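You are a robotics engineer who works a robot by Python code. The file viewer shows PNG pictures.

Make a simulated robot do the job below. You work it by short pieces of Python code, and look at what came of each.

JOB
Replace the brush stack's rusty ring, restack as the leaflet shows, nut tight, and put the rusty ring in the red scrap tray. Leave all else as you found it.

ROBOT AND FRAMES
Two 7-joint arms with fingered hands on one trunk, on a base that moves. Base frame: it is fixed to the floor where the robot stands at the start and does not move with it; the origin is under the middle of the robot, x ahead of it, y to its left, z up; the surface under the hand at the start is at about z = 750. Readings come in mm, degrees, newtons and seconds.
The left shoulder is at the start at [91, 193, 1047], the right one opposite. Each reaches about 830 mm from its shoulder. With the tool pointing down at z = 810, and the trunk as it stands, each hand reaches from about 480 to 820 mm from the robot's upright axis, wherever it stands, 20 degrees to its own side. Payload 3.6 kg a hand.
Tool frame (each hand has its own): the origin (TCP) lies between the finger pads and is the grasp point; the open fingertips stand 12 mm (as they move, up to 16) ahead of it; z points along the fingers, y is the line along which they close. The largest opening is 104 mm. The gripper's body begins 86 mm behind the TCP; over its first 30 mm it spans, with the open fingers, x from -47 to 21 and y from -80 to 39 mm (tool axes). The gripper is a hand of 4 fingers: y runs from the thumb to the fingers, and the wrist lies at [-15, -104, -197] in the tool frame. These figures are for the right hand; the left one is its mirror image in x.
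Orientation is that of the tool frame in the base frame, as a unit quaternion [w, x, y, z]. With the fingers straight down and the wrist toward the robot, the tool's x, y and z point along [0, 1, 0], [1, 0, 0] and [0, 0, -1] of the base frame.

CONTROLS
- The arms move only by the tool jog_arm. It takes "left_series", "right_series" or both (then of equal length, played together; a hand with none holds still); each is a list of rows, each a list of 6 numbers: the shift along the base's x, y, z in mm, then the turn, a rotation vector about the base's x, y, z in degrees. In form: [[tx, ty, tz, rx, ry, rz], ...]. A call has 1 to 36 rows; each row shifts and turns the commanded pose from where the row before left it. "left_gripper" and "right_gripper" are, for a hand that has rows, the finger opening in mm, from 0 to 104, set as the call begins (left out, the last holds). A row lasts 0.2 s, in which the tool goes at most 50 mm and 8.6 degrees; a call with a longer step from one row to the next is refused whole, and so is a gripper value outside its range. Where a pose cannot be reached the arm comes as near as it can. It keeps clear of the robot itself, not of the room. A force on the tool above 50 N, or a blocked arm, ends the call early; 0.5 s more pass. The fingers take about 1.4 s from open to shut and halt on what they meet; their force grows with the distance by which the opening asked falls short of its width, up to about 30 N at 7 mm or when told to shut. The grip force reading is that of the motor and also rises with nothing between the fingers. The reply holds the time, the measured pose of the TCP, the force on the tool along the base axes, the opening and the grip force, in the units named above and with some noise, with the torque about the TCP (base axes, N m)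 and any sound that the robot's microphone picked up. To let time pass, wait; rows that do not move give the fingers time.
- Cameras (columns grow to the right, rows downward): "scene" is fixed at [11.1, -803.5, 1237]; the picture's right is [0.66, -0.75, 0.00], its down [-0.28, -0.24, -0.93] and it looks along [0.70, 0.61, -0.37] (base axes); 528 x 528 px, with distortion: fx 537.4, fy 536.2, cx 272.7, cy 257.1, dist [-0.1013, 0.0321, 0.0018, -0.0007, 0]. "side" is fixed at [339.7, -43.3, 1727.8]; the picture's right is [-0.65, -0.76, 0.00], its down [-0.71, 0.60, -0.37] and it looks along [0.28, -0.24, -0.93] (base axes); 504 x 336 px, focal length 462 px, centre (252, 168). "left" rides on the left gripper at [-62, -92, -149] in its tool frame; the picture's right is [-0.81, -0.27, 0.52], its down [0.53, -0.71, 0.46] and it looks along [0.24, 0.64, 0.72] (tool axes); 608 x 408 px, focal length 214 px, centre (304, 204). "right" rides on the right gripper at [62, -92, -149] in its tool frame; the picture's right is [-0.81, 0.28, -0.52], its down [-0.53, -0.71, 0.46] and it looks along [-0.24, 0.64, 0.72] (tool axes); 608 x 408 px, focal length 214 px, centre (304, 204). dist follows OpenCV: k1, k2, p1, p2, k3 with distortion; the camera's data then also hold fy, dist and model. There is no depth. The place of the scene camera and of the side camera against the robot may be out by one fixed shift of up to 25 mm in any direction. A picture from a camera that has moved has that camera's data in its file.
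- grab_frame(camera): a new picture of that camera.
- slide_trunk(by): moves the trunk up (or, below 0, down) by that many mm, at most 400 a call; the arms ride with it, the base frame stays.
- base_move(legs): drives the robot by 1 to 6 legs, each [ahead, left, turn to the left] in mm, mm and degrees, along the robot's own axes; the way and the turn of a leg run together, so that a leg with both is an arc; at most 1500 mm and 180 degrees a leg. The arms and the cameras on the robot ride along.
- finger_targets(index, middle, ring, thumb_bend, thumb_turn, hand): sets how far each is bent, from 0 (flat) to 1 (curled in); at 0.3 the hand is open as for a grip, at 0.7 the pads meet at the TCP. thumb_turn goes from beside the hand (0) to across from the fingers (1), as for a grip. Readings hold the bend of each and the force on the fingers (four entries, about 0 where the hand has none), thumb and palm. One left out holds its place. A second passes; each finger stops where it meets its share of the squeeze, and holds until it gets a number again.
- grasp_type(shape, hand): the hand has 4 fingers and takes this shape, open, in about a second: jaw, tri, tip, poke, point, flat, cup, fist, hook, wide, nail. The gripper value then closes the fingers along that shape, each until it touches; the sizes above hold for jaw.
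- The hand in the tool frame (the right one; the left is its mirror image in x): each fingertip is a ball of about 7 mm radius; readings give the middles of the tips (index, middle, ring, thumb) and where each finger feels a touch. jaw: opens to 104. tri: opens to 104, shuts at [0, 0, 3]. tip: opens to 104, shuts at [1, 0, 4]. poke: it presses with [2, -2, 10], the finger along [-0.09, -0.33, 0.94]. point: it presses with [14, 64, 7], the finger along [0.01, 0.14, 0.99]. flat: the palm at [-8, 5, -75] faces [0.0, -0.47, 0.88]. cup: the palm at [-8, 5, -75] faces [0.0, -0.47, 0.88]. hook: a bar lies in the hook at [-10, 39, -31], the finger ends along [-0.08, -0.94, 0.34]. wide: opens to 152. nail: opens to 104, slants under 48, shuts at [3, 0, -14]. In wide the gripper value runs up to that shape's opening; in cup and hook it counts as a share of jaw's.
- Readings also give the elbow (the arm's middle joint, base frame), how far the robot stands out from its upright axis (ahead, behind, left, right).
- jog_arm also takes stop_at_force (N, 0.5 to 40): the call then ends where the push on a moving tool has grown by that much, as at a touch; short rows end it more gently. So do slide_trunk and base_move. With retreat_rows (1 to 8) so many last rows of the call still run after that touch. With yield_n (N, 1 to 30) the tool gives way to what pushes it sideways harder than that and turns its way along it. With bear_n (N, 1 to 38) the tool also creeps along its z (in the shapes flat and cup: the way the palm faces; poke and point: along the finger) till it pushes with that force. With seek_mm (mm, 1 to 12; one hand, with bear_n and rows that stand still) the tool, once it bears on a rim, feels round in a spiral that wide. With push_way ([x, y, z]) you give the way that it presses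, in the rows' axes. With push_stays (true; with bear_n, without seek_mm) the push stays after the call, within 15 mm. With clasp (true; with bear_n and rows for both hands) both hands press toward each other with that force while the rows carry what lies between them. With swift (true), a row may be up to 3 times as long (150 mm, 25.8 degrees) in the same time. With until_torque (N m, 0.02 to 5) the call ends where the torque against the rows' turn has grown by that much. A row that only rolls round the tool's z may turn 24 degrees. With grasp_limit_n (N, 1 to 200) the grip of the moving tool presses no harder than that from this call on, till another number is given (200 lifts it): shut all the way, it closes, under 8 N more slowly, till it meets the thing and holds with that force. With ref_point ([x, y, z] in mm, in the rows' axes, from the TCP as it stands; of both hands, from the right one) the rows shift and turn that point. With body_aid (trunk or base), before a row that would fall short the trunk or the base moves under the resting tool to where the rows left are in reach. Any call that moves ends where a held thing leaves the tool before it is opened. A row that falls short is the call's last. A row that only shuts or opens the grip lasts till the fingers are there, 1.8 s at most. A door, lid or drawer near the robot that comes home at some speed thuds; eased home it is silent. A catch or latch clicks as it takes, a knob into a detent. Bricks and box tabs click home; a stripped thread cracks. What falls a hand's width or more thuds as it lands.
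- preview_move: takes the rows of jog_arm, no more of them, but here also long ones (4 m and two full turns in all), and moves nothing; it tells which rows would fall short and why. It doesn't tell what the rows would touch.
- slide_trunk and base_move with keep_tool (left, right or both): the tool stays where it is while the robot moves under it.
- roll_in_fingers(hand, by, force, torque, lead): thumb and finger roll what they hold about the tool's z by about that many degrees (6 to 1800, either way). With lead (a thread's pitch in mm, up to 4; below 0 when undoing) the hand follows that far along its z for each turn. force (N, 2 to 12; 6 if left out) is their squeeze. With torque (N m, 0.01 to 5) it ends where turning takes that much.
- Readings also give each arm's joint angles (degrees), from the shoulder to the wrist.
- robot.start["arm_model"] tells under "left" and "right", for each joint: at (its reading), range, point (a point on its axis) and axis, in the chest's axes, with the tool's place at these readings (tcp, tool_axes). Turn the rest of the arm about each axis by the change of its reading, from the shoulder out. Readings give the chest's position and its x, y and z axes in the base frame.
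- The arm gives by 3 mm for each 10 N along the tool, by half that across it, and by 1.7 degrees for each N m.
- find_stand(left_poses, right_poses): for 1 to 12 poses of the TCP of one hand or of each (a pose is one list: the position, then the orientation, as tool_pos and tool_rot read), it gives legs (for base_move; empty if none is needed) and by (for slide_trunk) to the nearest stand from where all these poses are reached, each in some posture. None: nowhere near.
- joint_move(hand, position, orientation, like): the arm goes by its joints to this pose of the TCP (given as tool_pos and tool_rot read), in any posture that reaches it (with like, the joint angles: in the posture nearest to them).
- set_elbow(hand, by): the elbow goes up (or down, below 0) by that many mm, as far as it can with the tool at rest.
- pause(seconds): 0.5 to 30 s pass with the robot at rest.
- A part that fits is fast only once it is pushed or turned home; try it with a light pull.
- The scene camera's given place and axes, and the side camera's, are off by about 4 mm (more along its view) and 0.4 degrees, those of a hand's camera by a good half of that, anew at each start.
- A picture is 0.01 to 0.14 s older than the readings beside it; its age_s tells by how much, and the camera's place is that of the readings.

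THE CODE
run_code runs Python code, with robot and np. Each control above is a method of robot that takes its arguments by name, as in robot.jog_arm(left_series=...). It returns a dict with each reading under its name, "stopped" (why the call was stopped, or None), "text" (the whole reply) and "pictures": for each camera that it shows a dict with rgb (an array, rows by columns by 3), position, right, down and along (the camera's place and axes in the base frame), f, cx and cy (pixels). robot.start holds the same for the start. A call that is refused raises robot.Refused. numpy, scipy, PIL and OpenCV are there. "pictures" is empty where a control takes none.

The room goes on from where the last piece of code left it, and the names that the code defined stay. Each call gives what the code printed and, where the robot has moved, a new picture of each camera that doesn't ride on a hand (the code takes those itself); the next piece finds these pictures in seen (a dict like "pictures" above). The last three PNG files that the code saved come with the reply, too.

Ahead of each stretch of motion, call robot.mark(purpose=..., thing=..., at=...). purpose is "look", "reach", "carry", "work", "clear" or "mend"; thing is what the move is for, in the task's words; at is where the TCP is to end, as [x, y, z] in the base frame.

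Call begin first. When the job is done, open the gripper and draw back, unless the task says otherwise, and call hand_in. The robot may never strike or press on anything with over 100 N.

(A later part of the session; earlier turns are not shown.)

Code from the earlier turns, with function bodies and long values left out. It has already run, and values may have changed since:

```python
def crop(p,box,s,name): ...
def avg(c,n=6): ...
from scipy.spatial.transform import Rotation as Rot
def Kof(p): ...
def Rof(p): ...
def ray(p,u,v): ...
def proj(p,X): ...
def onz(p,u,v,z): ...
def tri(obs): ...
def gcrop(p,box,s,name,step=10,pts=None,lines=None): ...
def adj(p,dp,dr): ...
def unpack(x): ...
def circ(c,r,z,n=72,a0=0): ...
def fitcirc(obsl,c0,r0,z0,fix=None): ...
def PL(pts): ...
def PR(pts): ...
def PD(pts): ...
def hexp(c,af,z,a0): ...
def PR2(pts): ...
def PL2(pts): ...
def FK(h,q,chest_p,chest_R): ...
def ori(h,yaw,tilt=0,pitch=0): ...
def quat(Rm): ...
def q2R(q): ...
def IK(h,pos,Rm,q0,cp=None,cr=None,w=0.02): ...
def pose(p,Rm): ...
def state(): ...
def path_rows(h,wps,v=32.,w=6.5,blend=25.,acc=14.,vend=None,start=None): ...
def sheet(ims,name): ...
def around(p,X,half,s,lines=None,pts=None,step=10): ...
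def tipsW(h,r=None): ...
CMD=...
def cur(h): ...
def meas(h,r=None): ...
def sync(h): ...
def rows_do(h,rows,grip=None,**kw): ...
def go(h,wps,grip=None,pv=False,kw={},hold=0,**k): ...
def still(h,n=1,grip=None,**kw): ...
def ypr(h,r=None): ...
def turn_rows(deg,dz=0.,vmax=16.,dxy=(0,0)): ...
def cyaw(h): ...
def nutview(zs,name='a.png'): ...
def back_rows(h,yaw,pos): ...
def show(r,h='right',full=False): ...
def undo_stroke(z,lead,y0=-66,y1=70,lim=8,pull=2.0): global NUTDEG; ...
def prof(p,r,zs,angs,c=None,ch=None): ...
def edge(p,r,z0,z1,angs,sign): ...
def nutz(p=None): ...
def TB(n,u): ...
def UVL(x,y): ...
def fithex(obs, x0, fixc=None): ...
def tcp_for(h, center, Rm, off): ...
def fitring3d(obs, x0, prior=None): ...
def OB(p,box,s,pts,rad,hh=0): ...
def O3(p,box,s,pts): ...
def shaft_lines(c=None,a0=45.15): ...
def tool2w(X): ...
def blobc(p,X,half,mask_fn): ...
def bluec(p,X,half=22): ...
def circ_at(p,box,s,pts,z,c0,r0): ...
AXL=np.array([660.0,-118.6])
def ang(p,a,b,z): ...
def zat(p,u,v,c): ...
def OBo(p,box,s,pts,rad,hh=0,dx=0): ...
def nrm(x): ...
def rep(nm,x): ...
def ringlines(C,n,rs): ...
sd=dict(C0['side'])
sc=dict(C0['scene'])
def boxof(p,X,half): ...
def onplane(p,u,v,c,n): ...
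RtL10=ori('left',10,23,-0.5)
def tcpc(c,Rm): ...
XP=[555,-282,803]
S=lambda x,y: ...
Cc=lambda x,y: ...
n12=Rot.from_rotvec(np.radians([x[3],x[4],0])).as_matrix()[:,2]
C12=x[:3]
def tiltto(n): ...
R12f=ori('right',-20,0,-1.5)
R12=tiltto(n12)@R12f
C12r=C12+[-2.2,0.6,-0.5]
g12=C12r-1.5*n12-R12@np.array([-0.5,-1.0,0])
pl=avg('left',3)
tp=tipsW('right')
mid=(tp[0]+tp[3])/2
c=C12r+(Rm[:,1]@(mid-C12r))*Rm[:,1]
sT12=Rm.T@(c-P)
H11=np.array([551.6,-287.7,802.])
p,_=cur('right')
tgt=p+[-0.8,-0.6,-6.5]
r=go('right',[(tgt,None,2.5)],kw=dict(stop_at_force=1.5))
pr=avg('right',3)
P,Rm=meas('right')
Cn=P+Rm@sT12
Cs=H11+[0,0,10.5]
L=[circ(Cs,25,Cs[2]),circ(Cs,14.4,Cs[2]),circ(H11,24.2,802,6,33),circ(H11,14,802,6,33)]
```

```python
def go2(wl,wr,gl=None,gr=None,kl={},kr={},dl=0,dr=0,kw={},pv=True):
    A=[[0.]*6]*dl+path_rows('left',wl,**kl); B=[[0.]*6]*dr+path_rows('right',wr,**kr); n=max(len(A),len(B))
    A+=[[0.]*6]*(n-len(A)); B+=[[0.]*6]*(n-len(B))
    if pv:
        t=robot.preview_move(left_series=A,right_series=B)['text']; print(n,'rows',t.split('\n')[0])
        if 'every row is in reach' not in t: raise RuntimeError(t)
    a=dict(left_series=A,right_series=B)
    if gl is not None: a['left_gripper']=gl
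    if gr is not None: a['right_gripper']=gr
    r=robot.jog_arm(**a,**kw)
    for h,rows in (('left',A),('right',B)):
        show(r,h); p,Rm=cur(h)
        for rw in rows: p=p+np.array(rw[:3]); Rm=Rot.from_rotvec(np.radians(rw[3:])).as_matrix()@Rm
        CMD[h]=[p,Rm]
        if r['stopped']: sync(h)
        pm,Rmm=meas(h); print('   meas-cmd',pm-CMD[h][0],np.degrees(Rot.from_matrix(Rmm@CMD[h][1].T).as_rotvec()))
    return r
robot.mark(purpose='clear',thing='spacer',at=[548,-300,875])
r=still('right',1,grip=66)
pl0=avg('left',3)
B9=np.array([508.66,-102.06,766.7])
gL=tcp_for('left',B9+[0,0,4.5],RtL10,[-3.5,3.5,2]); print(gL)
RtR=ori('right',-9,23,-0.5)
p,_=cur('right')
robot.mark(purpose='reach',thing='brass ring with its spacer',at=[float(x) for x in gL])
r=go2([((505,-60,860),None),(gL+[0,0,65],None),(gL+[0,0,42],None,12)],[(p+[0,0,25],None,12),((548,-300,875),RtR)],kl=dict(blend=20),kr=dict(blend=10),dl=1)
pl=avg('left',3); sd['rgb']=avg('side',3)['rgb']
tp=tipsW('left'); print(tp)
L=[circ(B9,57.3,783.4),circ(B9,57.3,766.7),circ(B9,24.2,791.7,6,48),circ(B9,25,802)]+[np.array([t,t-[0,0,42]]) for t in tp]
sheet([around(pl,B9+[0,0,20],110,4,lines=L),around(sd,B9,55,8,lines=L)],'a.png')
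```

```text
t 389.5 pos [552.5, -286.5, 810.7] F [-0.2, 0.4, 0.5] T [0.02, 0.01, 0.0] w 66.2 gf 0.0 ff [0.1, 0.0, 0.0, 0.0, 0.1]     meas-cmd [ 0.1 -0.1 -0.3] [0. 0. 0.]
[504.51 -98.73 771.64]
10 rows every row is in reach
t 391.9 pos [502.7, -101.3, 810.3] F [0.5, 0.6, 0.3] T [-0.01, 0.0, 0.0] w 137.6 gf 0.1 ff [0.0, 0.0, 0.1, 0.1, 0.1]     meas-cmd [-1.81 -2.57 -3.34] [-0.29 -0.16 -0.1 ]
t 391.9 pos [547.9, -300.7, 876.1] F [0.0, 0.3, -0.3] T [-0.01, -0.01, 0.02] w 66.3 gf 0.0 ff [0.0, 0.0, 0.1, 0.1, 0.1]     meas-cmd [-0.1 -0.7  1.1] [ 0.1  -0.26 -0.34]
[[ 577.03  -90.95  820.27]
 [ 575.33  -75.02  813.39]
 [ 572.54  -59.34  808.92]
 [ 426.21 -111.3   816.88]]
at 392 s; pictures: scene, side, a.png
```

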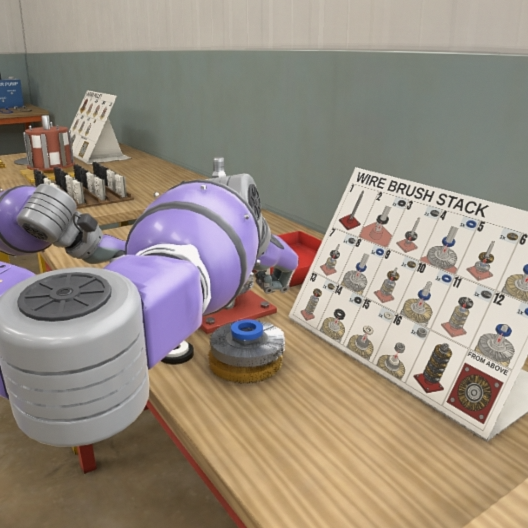

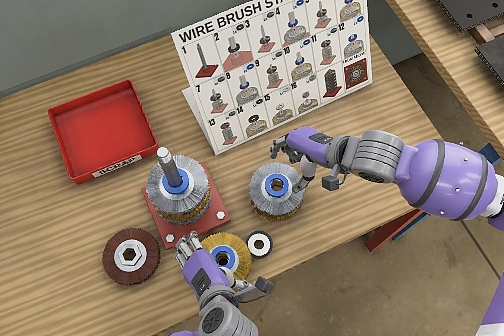

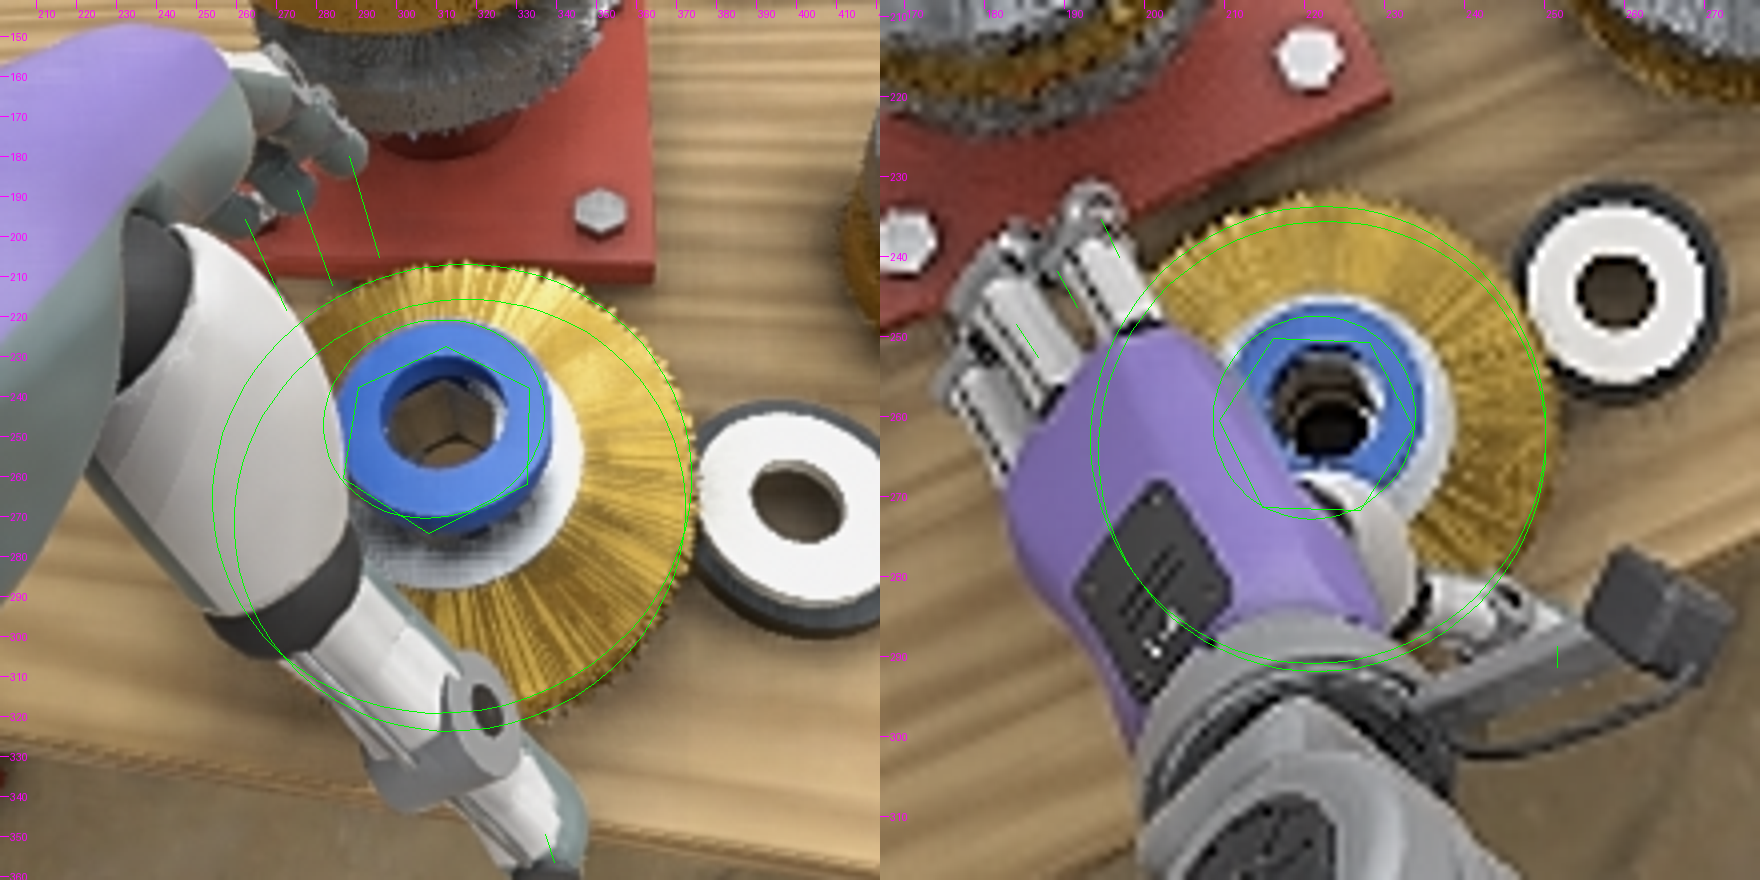

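```python
CMD['left'][0]=meas('left')[0]
r=go('left',[(gL+[0,0,14],None,10),(gL+[0,-0.5,0],None,5)],blend=3,kw=dict(stop_at_force=4))
plA=avg('left',3); PA,RA=meas('left'); print(tipsW('left'))
RtS=ori('left',6.8,23,-0.5)
hov=np.array([AXL[0]-6,AXL[1]+4.3,1053.])
p,_=cur('left')
wps=[(p+[-4,3,130],None),((525,-98,1055),RtS),((580,-105,1076),None),(hov+[0,0,16],None),(hov,None,10)]
rows=path_rows('left',[(p+[0,0,12],None)]+wps,v=32,acc=9)
print(robot.preview_move(left_series=rows)['text'].split('\n')[0],len(rows))
sheet([around(plA,B9+[0,0,20],130,3.5,lines=[circ(B9,57.3,783.4),circ(B9,57.3,766.7),circ(B9,24.2,791.7,6,48),circ(B9,25,802)])],'a.png')
```

```text
t 394.0 pos [505.1, -97.5, 770.6] F [-0.1, 0.0, 0.2] T [-0.02, -0.01, 0.02] w 137.6 gf 0.0 ff [0.0, 0.0, 0.0, 0.1, 0.1]     meas-cmd [ 0.59  1.73 -1.04] [-0.29 -0.16 -0.1 ]
[[ 579.43  -87.15  780.57]
 [ 577.73  -71.22  773.69]
 [ 574.94  -55.54  769.22]
 [ 428.61 -107.5   777.18]]
every row is in reach 17
at 394 s; pictures: scene, side, a.png
```

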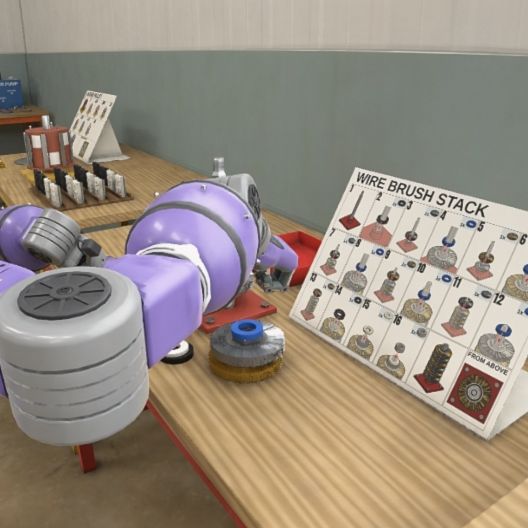

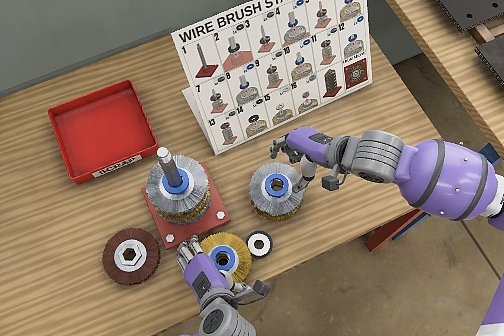

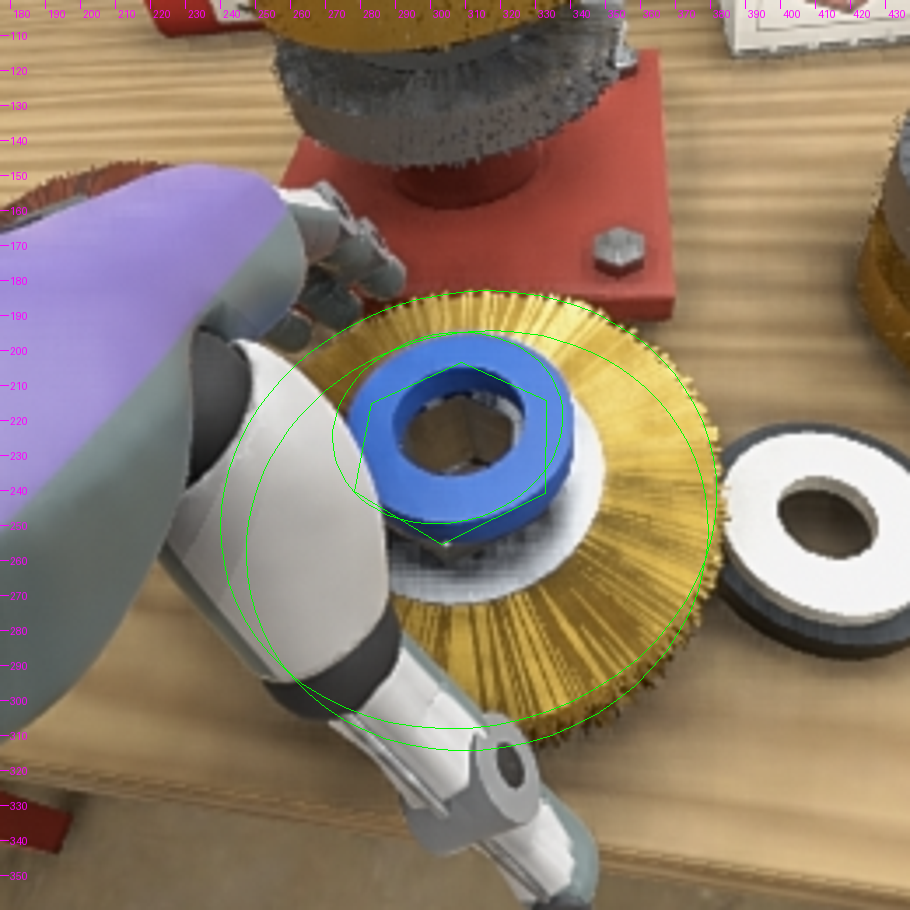

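```python
r=still('left',3,grip=0,grasp_limit_n=200); print(tipsW('left'))
plB=avg('left',1); PB,RB=meas('left')
ok=100<r['left_grip_width']<118 and not r['stopped']
if ok:
    robot.mark(purpose='carry',thing='brass ring with its spacer onto the shaft',at=[654,-114,914])
    p,_=cur('left'); r=go('left',[(p+[0,0,14],None,8)])
    ok=r['left_force'][2]<-2.8 and not r['stopped'] and r['left_grip_width']>100
if ok:
    r=go('left',wps,v=32,acc=9)
pl=avg('left',1); sd['rgb']=avg('side',1)['rgb']; sc['rgb']=avg('scene',1)['rgb']
P,Rm=meas('left'); bT=RB.T@(B9-PB); Bn=P+Rm@bT; print('ring bottom centre',Bn,bT)
dy=np.degrees(Rot.from_matrix(Rm@RB.T).as_rotvec())[2]
L=[circ(Bn,57.3,Bn[2]+16.7),circ(Bn,57.3,Bn[2]),circ(Bn,24.2,Bn[2]+25,6,48+dy),circ(Bn,25,Bn[2]+35.3),circ(AXL,10,1038.6)]
sheet([around(pl,Bn+[0,0,20],100,4.5,lines=L),around(plB,B9+[0,0,20],100,4.5,lines=[circ(B9,57.3,783.4),circ(B9,57.3,766.7),circ(B9,24.2,791.7,6,48),circ(B9,25,802)])],'a.png')
os_=np.array([2.7,-3.5,0])
sheet([around(sd,Bn+[0,0,15],50,8,lines=[l+os_ for l in L]),around(sc,Bn,45,9,lines=[l+os_ for l in L])],'b.png')
```

```text
t 396.3 pos [503.9, -98.6, 771.7] F [-3.1, 0.3, 3.0] T [0.05, 0.1, -0.02] w 100.9 gf 29.6 ff [24.2, 13.3, 0.5, 42.0, 0.0]     meas-cmd [-0.61  0.63  0.06] [-0.21 -0.08 -0.12]
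[[ 570.87  -92.91  777.36]
 [ 565.26  -78.11  765.11]
 [ 556.59  -63.71  761.27]
 [ 447.22 -111.13  769.88]]
t 397.2 pos [503.9, -99.4, 784.4] F [0.2, -0.3, -4.4] T [0.03, 0.02, -0.01] w 100.9 gf 29.6 ff [22.3, 13.7, 3.5, 40.9, 0.0]     meas-cmd [-0.61 -0.17 -1.24] [-0.22 -0.04  0.04]
t 401.1 pos [653.3, -114.7, 1050.3] F [-0.3, 0.2, -4.4] T [0.03, 0.02, 0.0] w 101.1 gf 29.8 ff [25.3, 13.9, 3.0, 41.6, 0.0]     meas-cmd [-0.7 -0.4 -2.7] [-0.4  -0.23  0.29]
ring bottom centre [ 657.9  -118.4  1045.33] [-1.9   4.05  6.3 ]
at 401 s; pictures: scene, side, a.png, b.png
```

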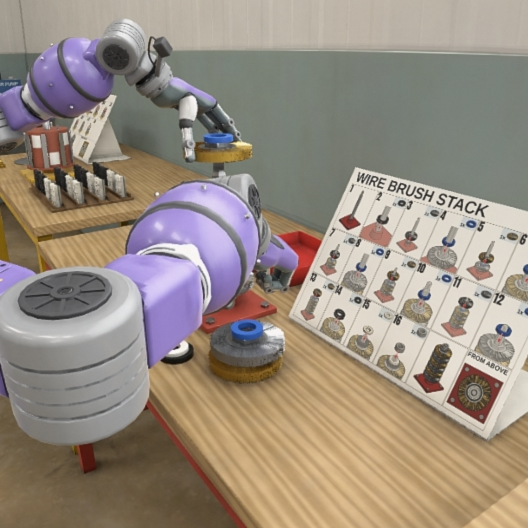

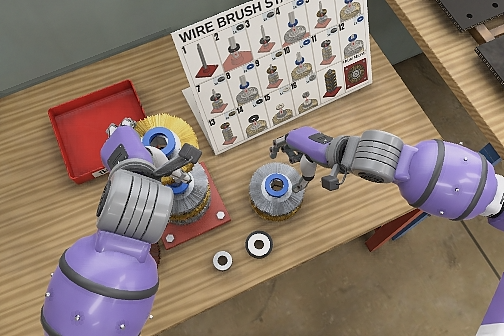

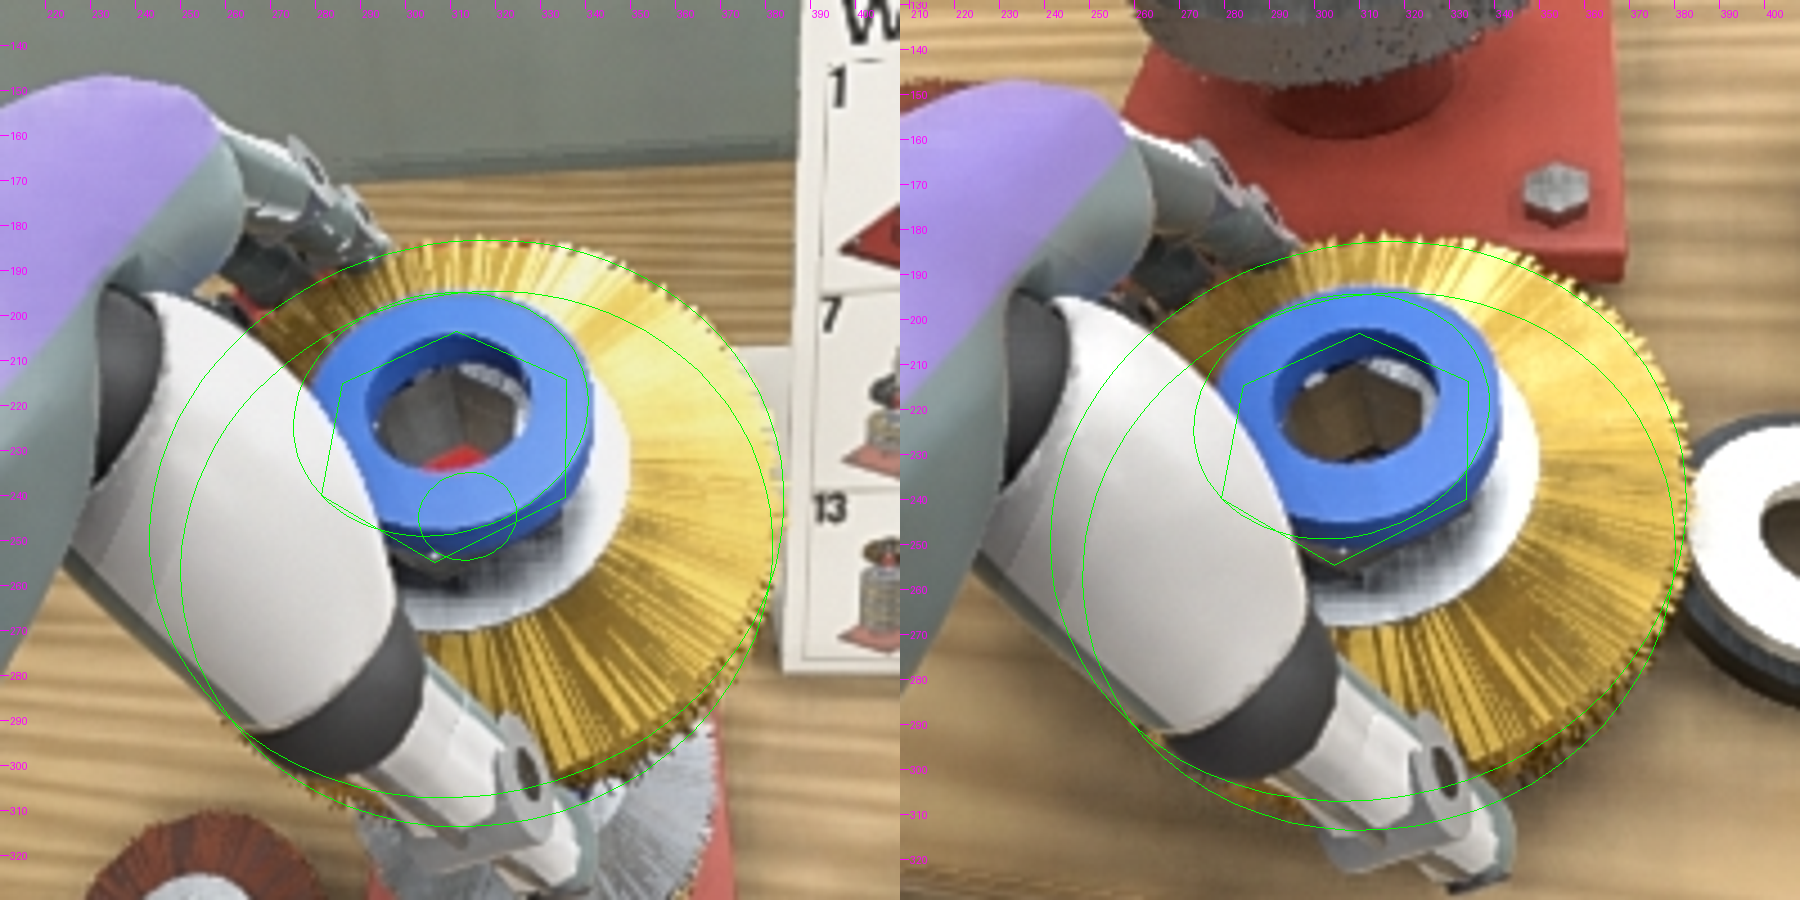

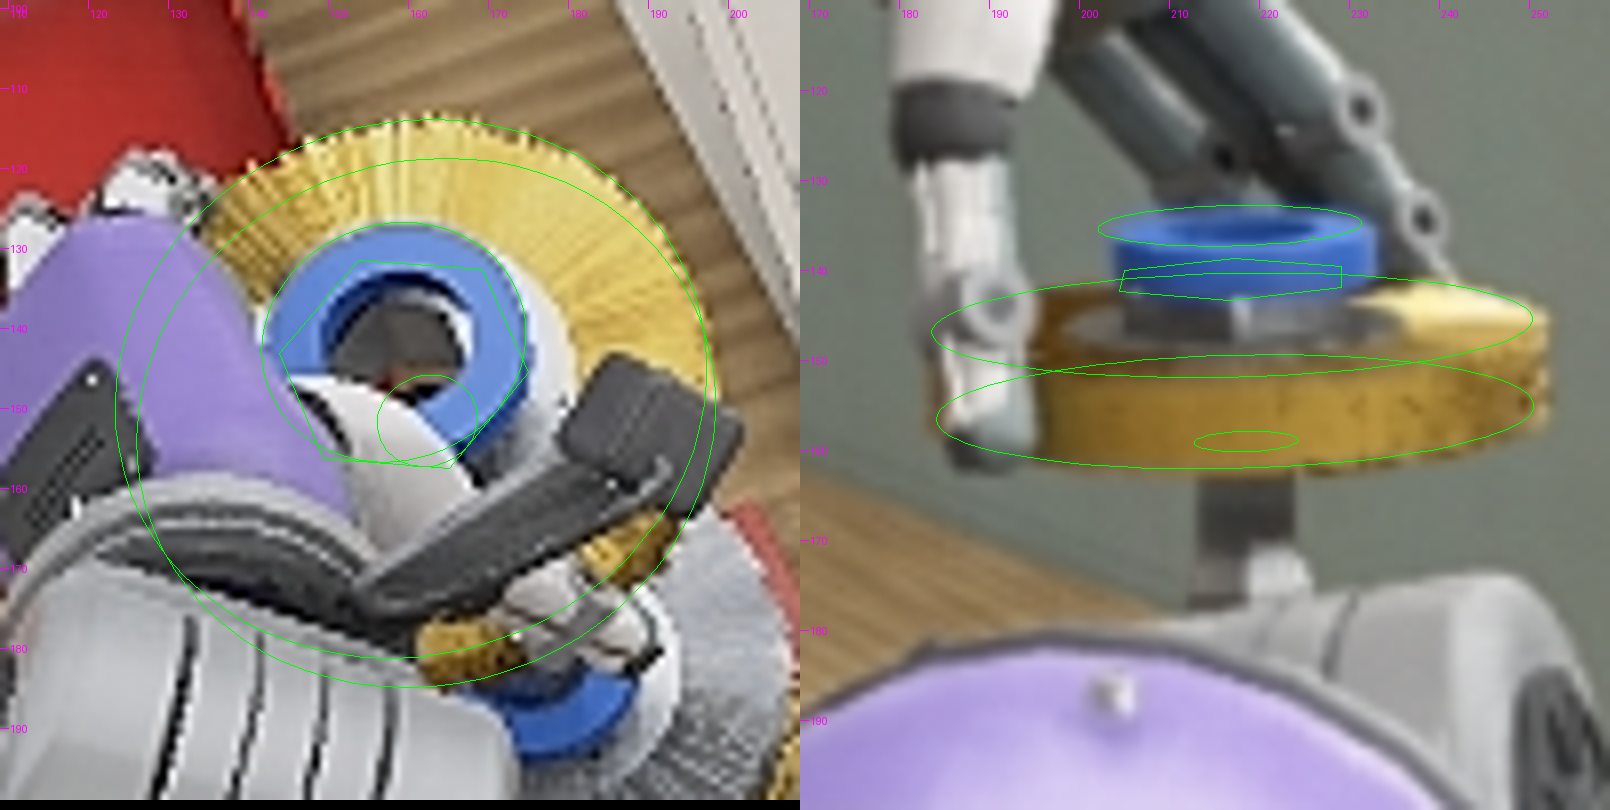

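```python
p,_=cur('left'); d=np.array([1.6,-0.6,0])
rows=[[d[0],d[1],-2,0,0,0]]+[[0,0,-4,0,0,0]]*12+[[0,0,-5,0,0,0]]*18
r=rows_do('left',rows,stop_at_force=7)
pl=avg('left',1); sd['rgb']=avg('side',1)['rgb']
P,Rm=meas('left'); Bn=P+Rm@bT; print('ring bottom centre',Bn)
sheet([around(pl,Bn+[0,0,20],130,3.5),around(sd,Bn+[0,0,15],50,8)],'a.png')
```

```text
t 408.1 pos [654.7, -112.3, 918.0] F [-1.1, 1.1, -1.6] T [0.02, 0.08, 0.0] w 101.6 gf 30.2 ff [23.3, 13.7, 2.2, 38.2, 0.1] ["stopped in row 31 (left hand): the force on the tool changed by as much as was asked; the commanded pose now lies on the row's line, as far along as the tool got"]    meas-cmd [0. 0. 0.] [0. 0. 0.]
ring bottom centre [ 659.28 -116.04  913.03]
at 408 s; pictures: scene, side, a.png
```

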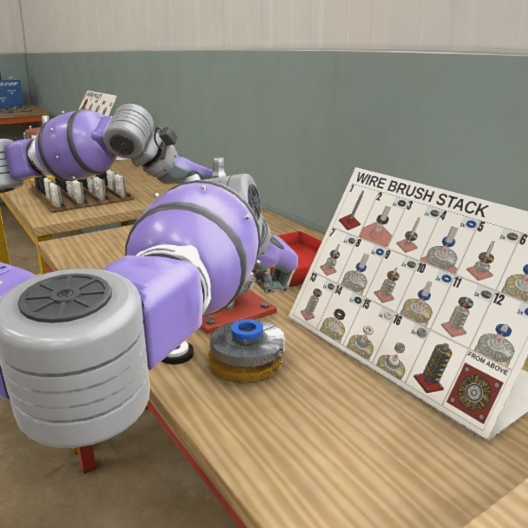

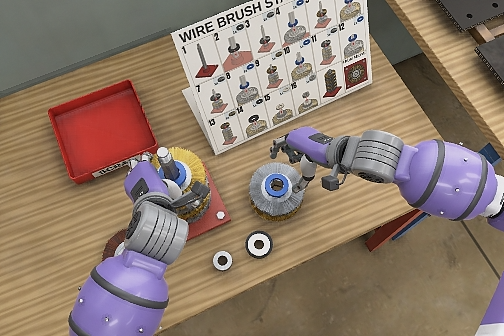

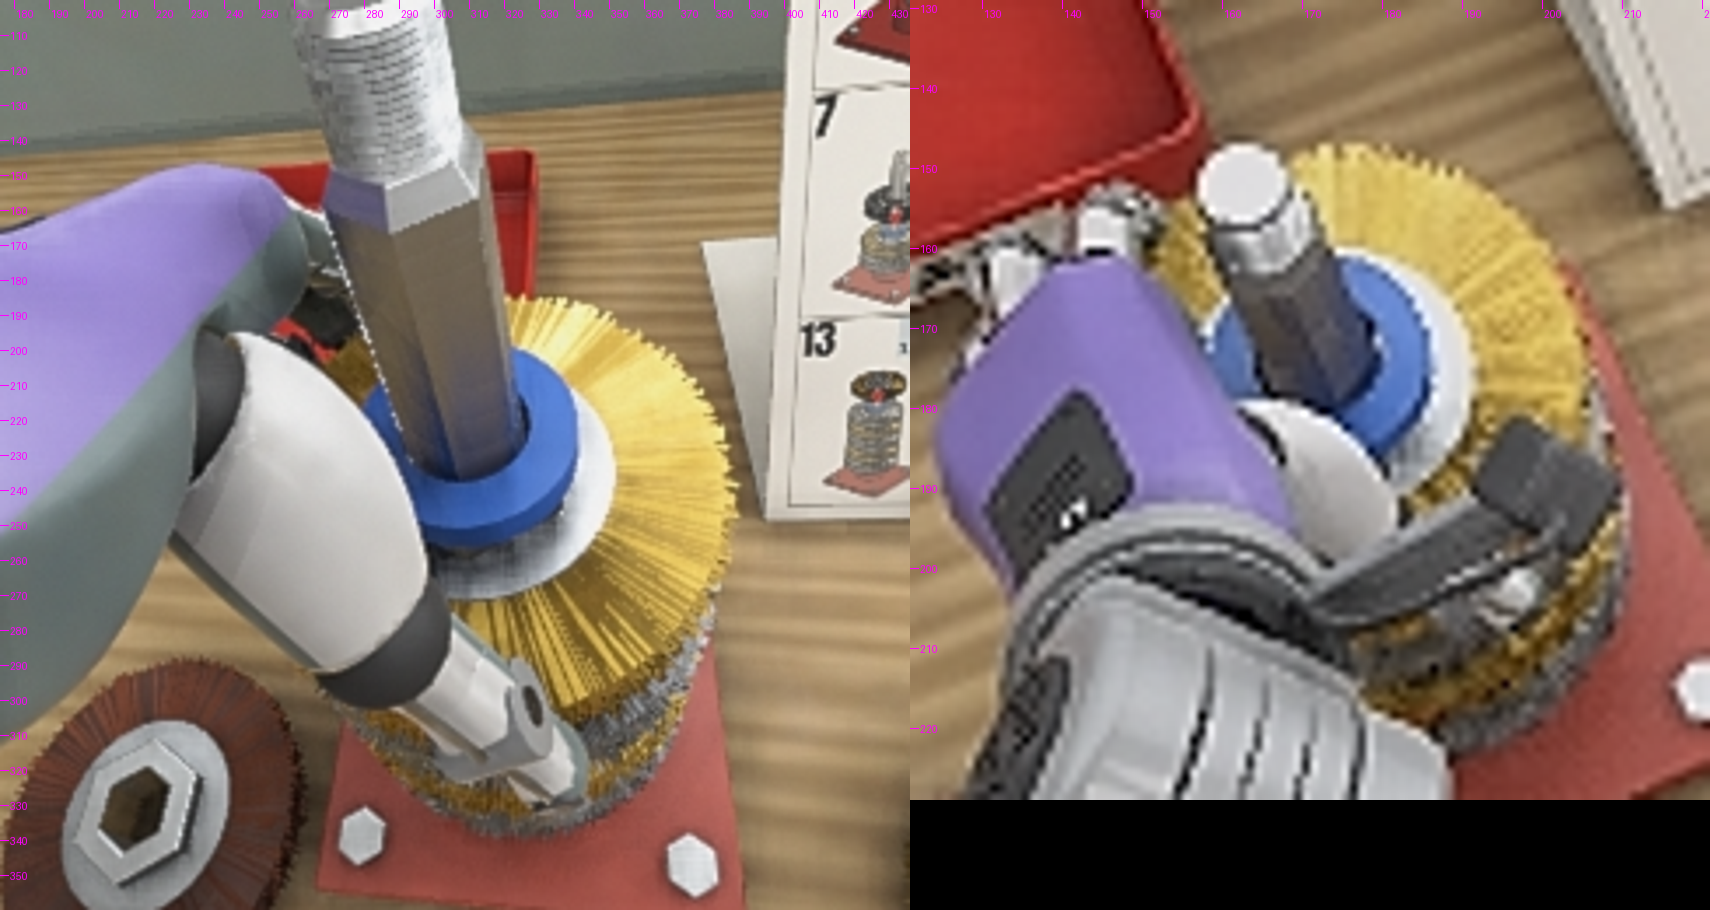

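```python
plS=pl
robot.mark(purpose='clear',thing='brass ring on the shaft',at=[577,70,1024])
r=still('left',2,grip=137)
pl=avg('left',2)
sheet([gcrop(plS,(240,160,400,320),5,None),gcrop(pl,(240,160,400,320),5,None)],'b.png')
p,_=cur('left')
RL0=ori('left',0,0,0)
r=go('left',[(p+np.array([-9,75,16]),None,25),((625,25,975),ori('left',4,15,0)),((577,70,1024),RL0)],pv=True,blend=20)
robot.mark(purpose='reach',thing='steel ring with its spacer',at=[547,-292,782])
r=robot.grasp_type(shape='wide',hand='right'); show(r,'right')
pl=avg('left',3); pr=avg('right',4); sd['rgb']=avg('side',4)['rgb']; sc['rgb']=avg('scene',4)['rgb']
sheet([gcrop(pl,(300,100,608,408),2.6,None,step=50),around(pr,[552,-288,795],75,5.3)],'a.png')
sheet([around(sd,XP,34,12),around(sc,XP,45,9)],'c.png')
```

```text
t 410.1 pos [655.5, -115.1, 916.8] F [0.4, 0.1, -0.2] T [0.0, 0.01, -0.02] w 139.2 gf 0.0 ff [0.0, 0.0, 0.0, 0.0, 0.0]     meas-cmd [ 0.8 -2.8 -1.2] [ 0.01 -0.16  0.03]
10 rows; every row is in reach
t 412.8 pos [577.5, 67.7, 1023.3] F [-0.3, 0.0, 0.1] T [-0.02, 0.0, 0.02] w 139.2 gf 0.1 ff [0.0, 0.0, 0.1, 0.0, 0.0]     meas-cmd [ 0.5 -2.3 -0.7] [ 0.   -0.16  0.32]
t 413.7 pos [548.0, -300.6, 876.0] F [1.0, -0.3, 0.1] T [0.02, -0.03, -0.02] w 150.3 gf 0.1 ff [0.0, 0.0, 0.0, 0.1, 0.0]
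at 414 s; pictures: scene, side, b.png, a.png, c.png
```

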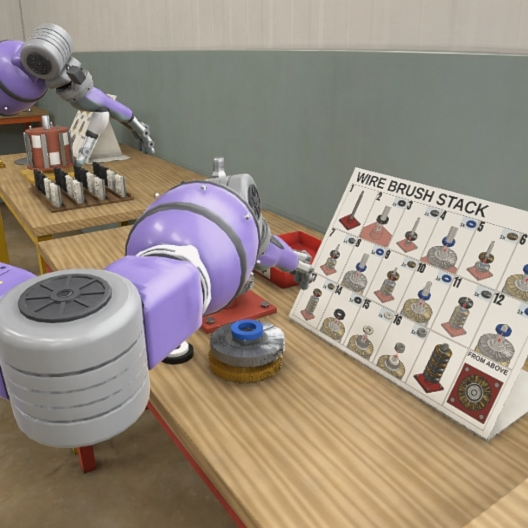

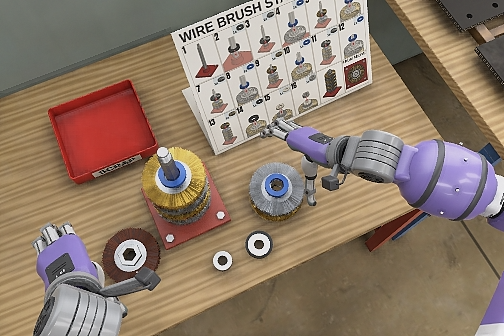

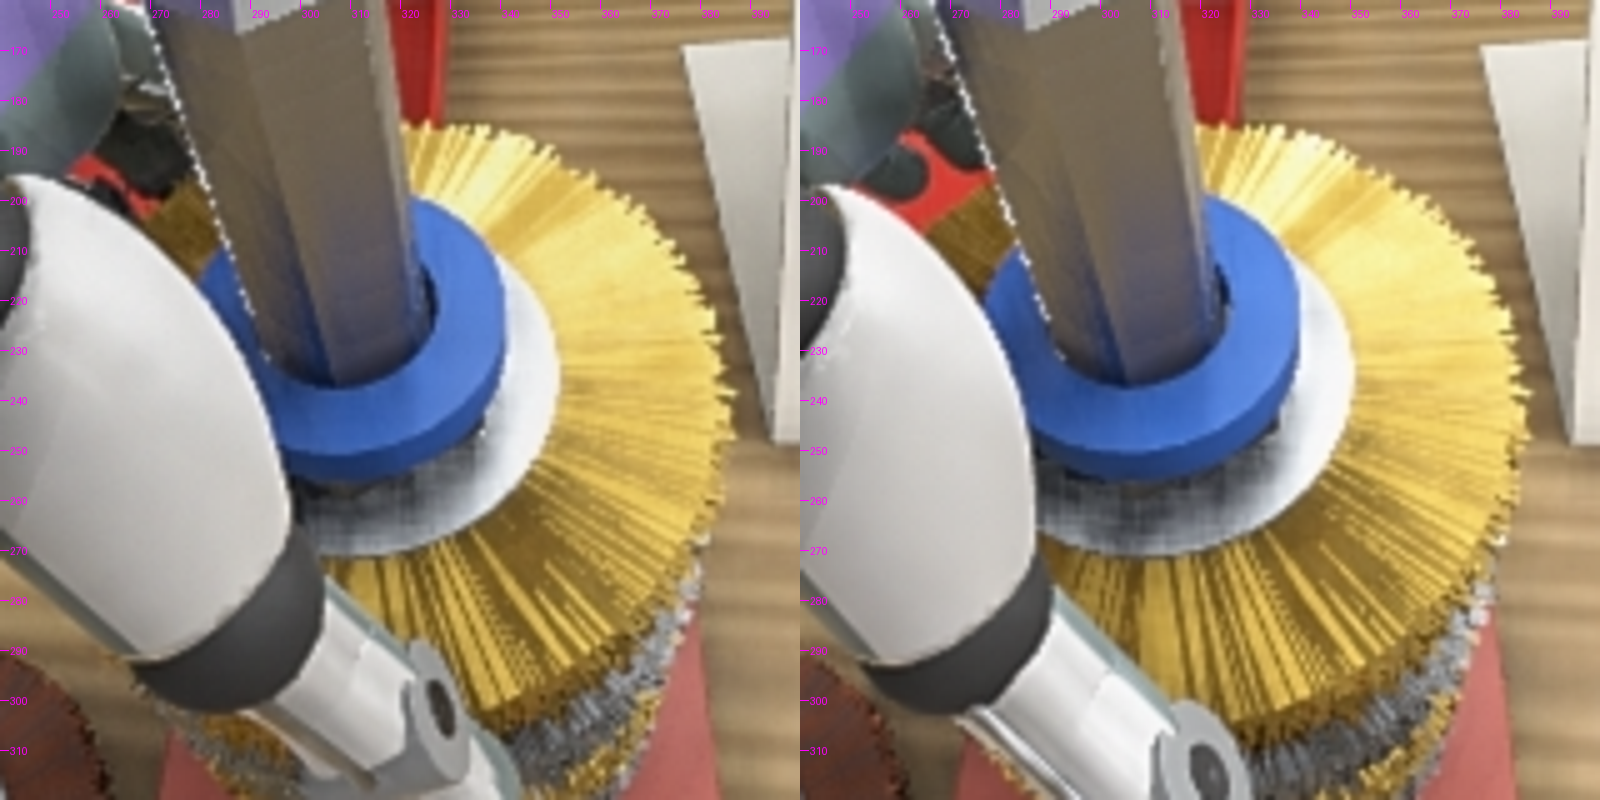

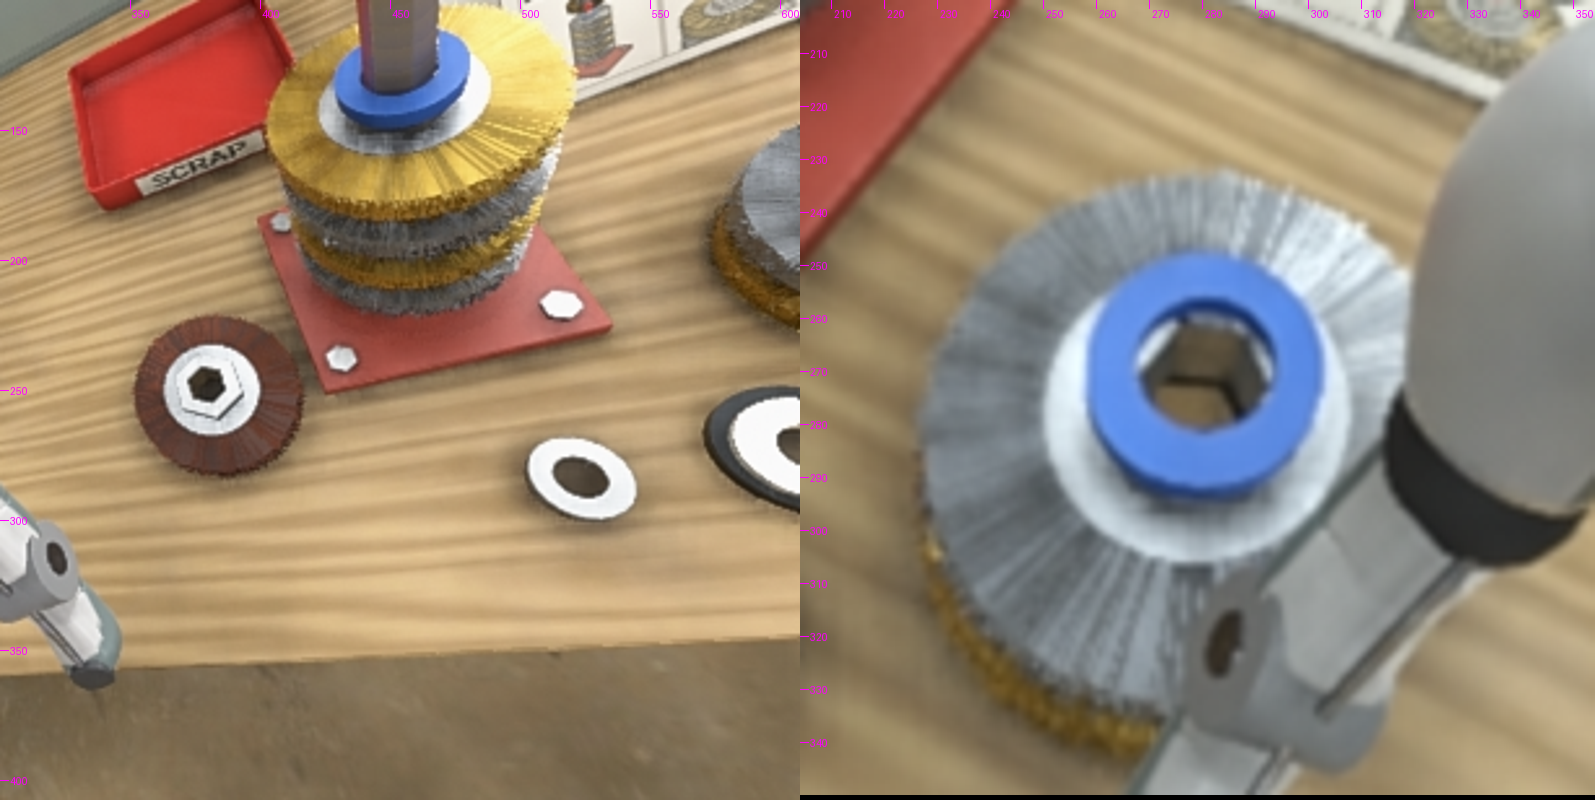

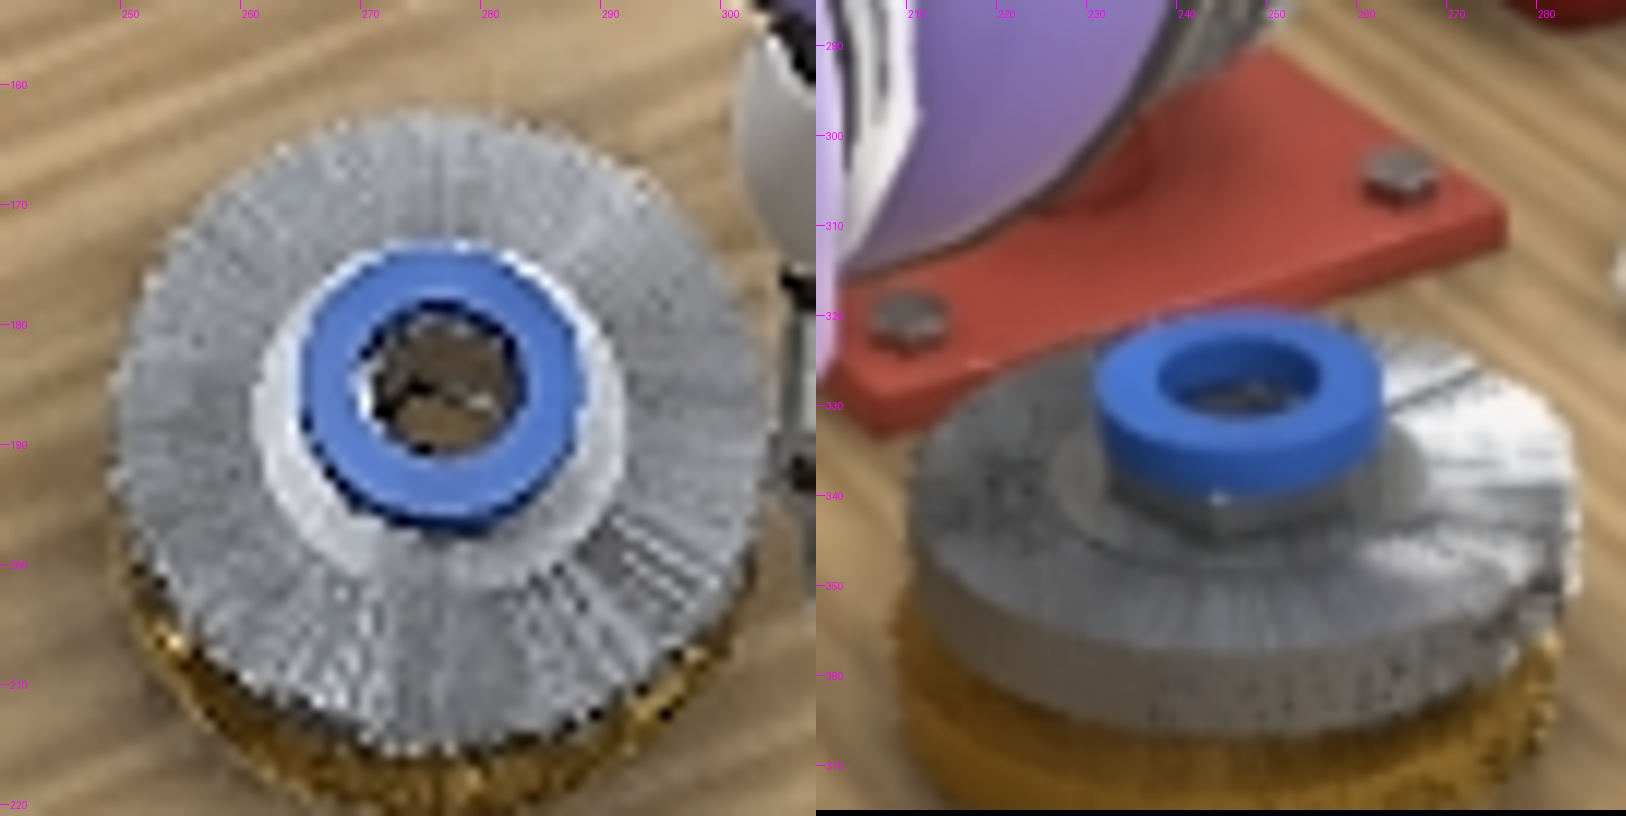

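```python
L=[circ(H11,14,802,6,33),circ(H11,14,777,6,33),circ(H11,25,812.3),circ(H11,57.3,793.5),circ(H11,32,793.5)]
sheet([around(pr,[551.6,-287.7,802],20,20),around(pr,[551.6,-287.7,802],20,20,lines=L)],'a.png')
b=boxof(sd,XP,34)
print('brass13 side',circ_at(sd,b,12,[(108,545),(135,620),(200,720),(290,790),(560,790),(660,720),(745,600)],760,(548,-287),57))
b=boxof(sc,XP,45)
print(boxof(pr,[551.6,-287.7,802],20))
os2=np.array([2.3,-0.6,0])
B13=np.array([547,-287.,751.5])
L=[circ(B13,57.3,768),circ(B13,57.3,751.5),circ(H11,57.3,793.5),circ(H11,57.3,777)]
sheet([around(sd,XP,42,9.5,lines=[l+os2 for l in L]),around(sc,[551,-287,780],48,8.3,lines=[l+os2 for l in L])],'b.png')
sheet([around(pr,[552,-288,785],75,5.3,lines=L)],'c.png')
```

```text
brass13 side [ 550.6 -284.8   58.9]
(259, 253)
at 414 s; pictures: a.png, b.png, c.png
```

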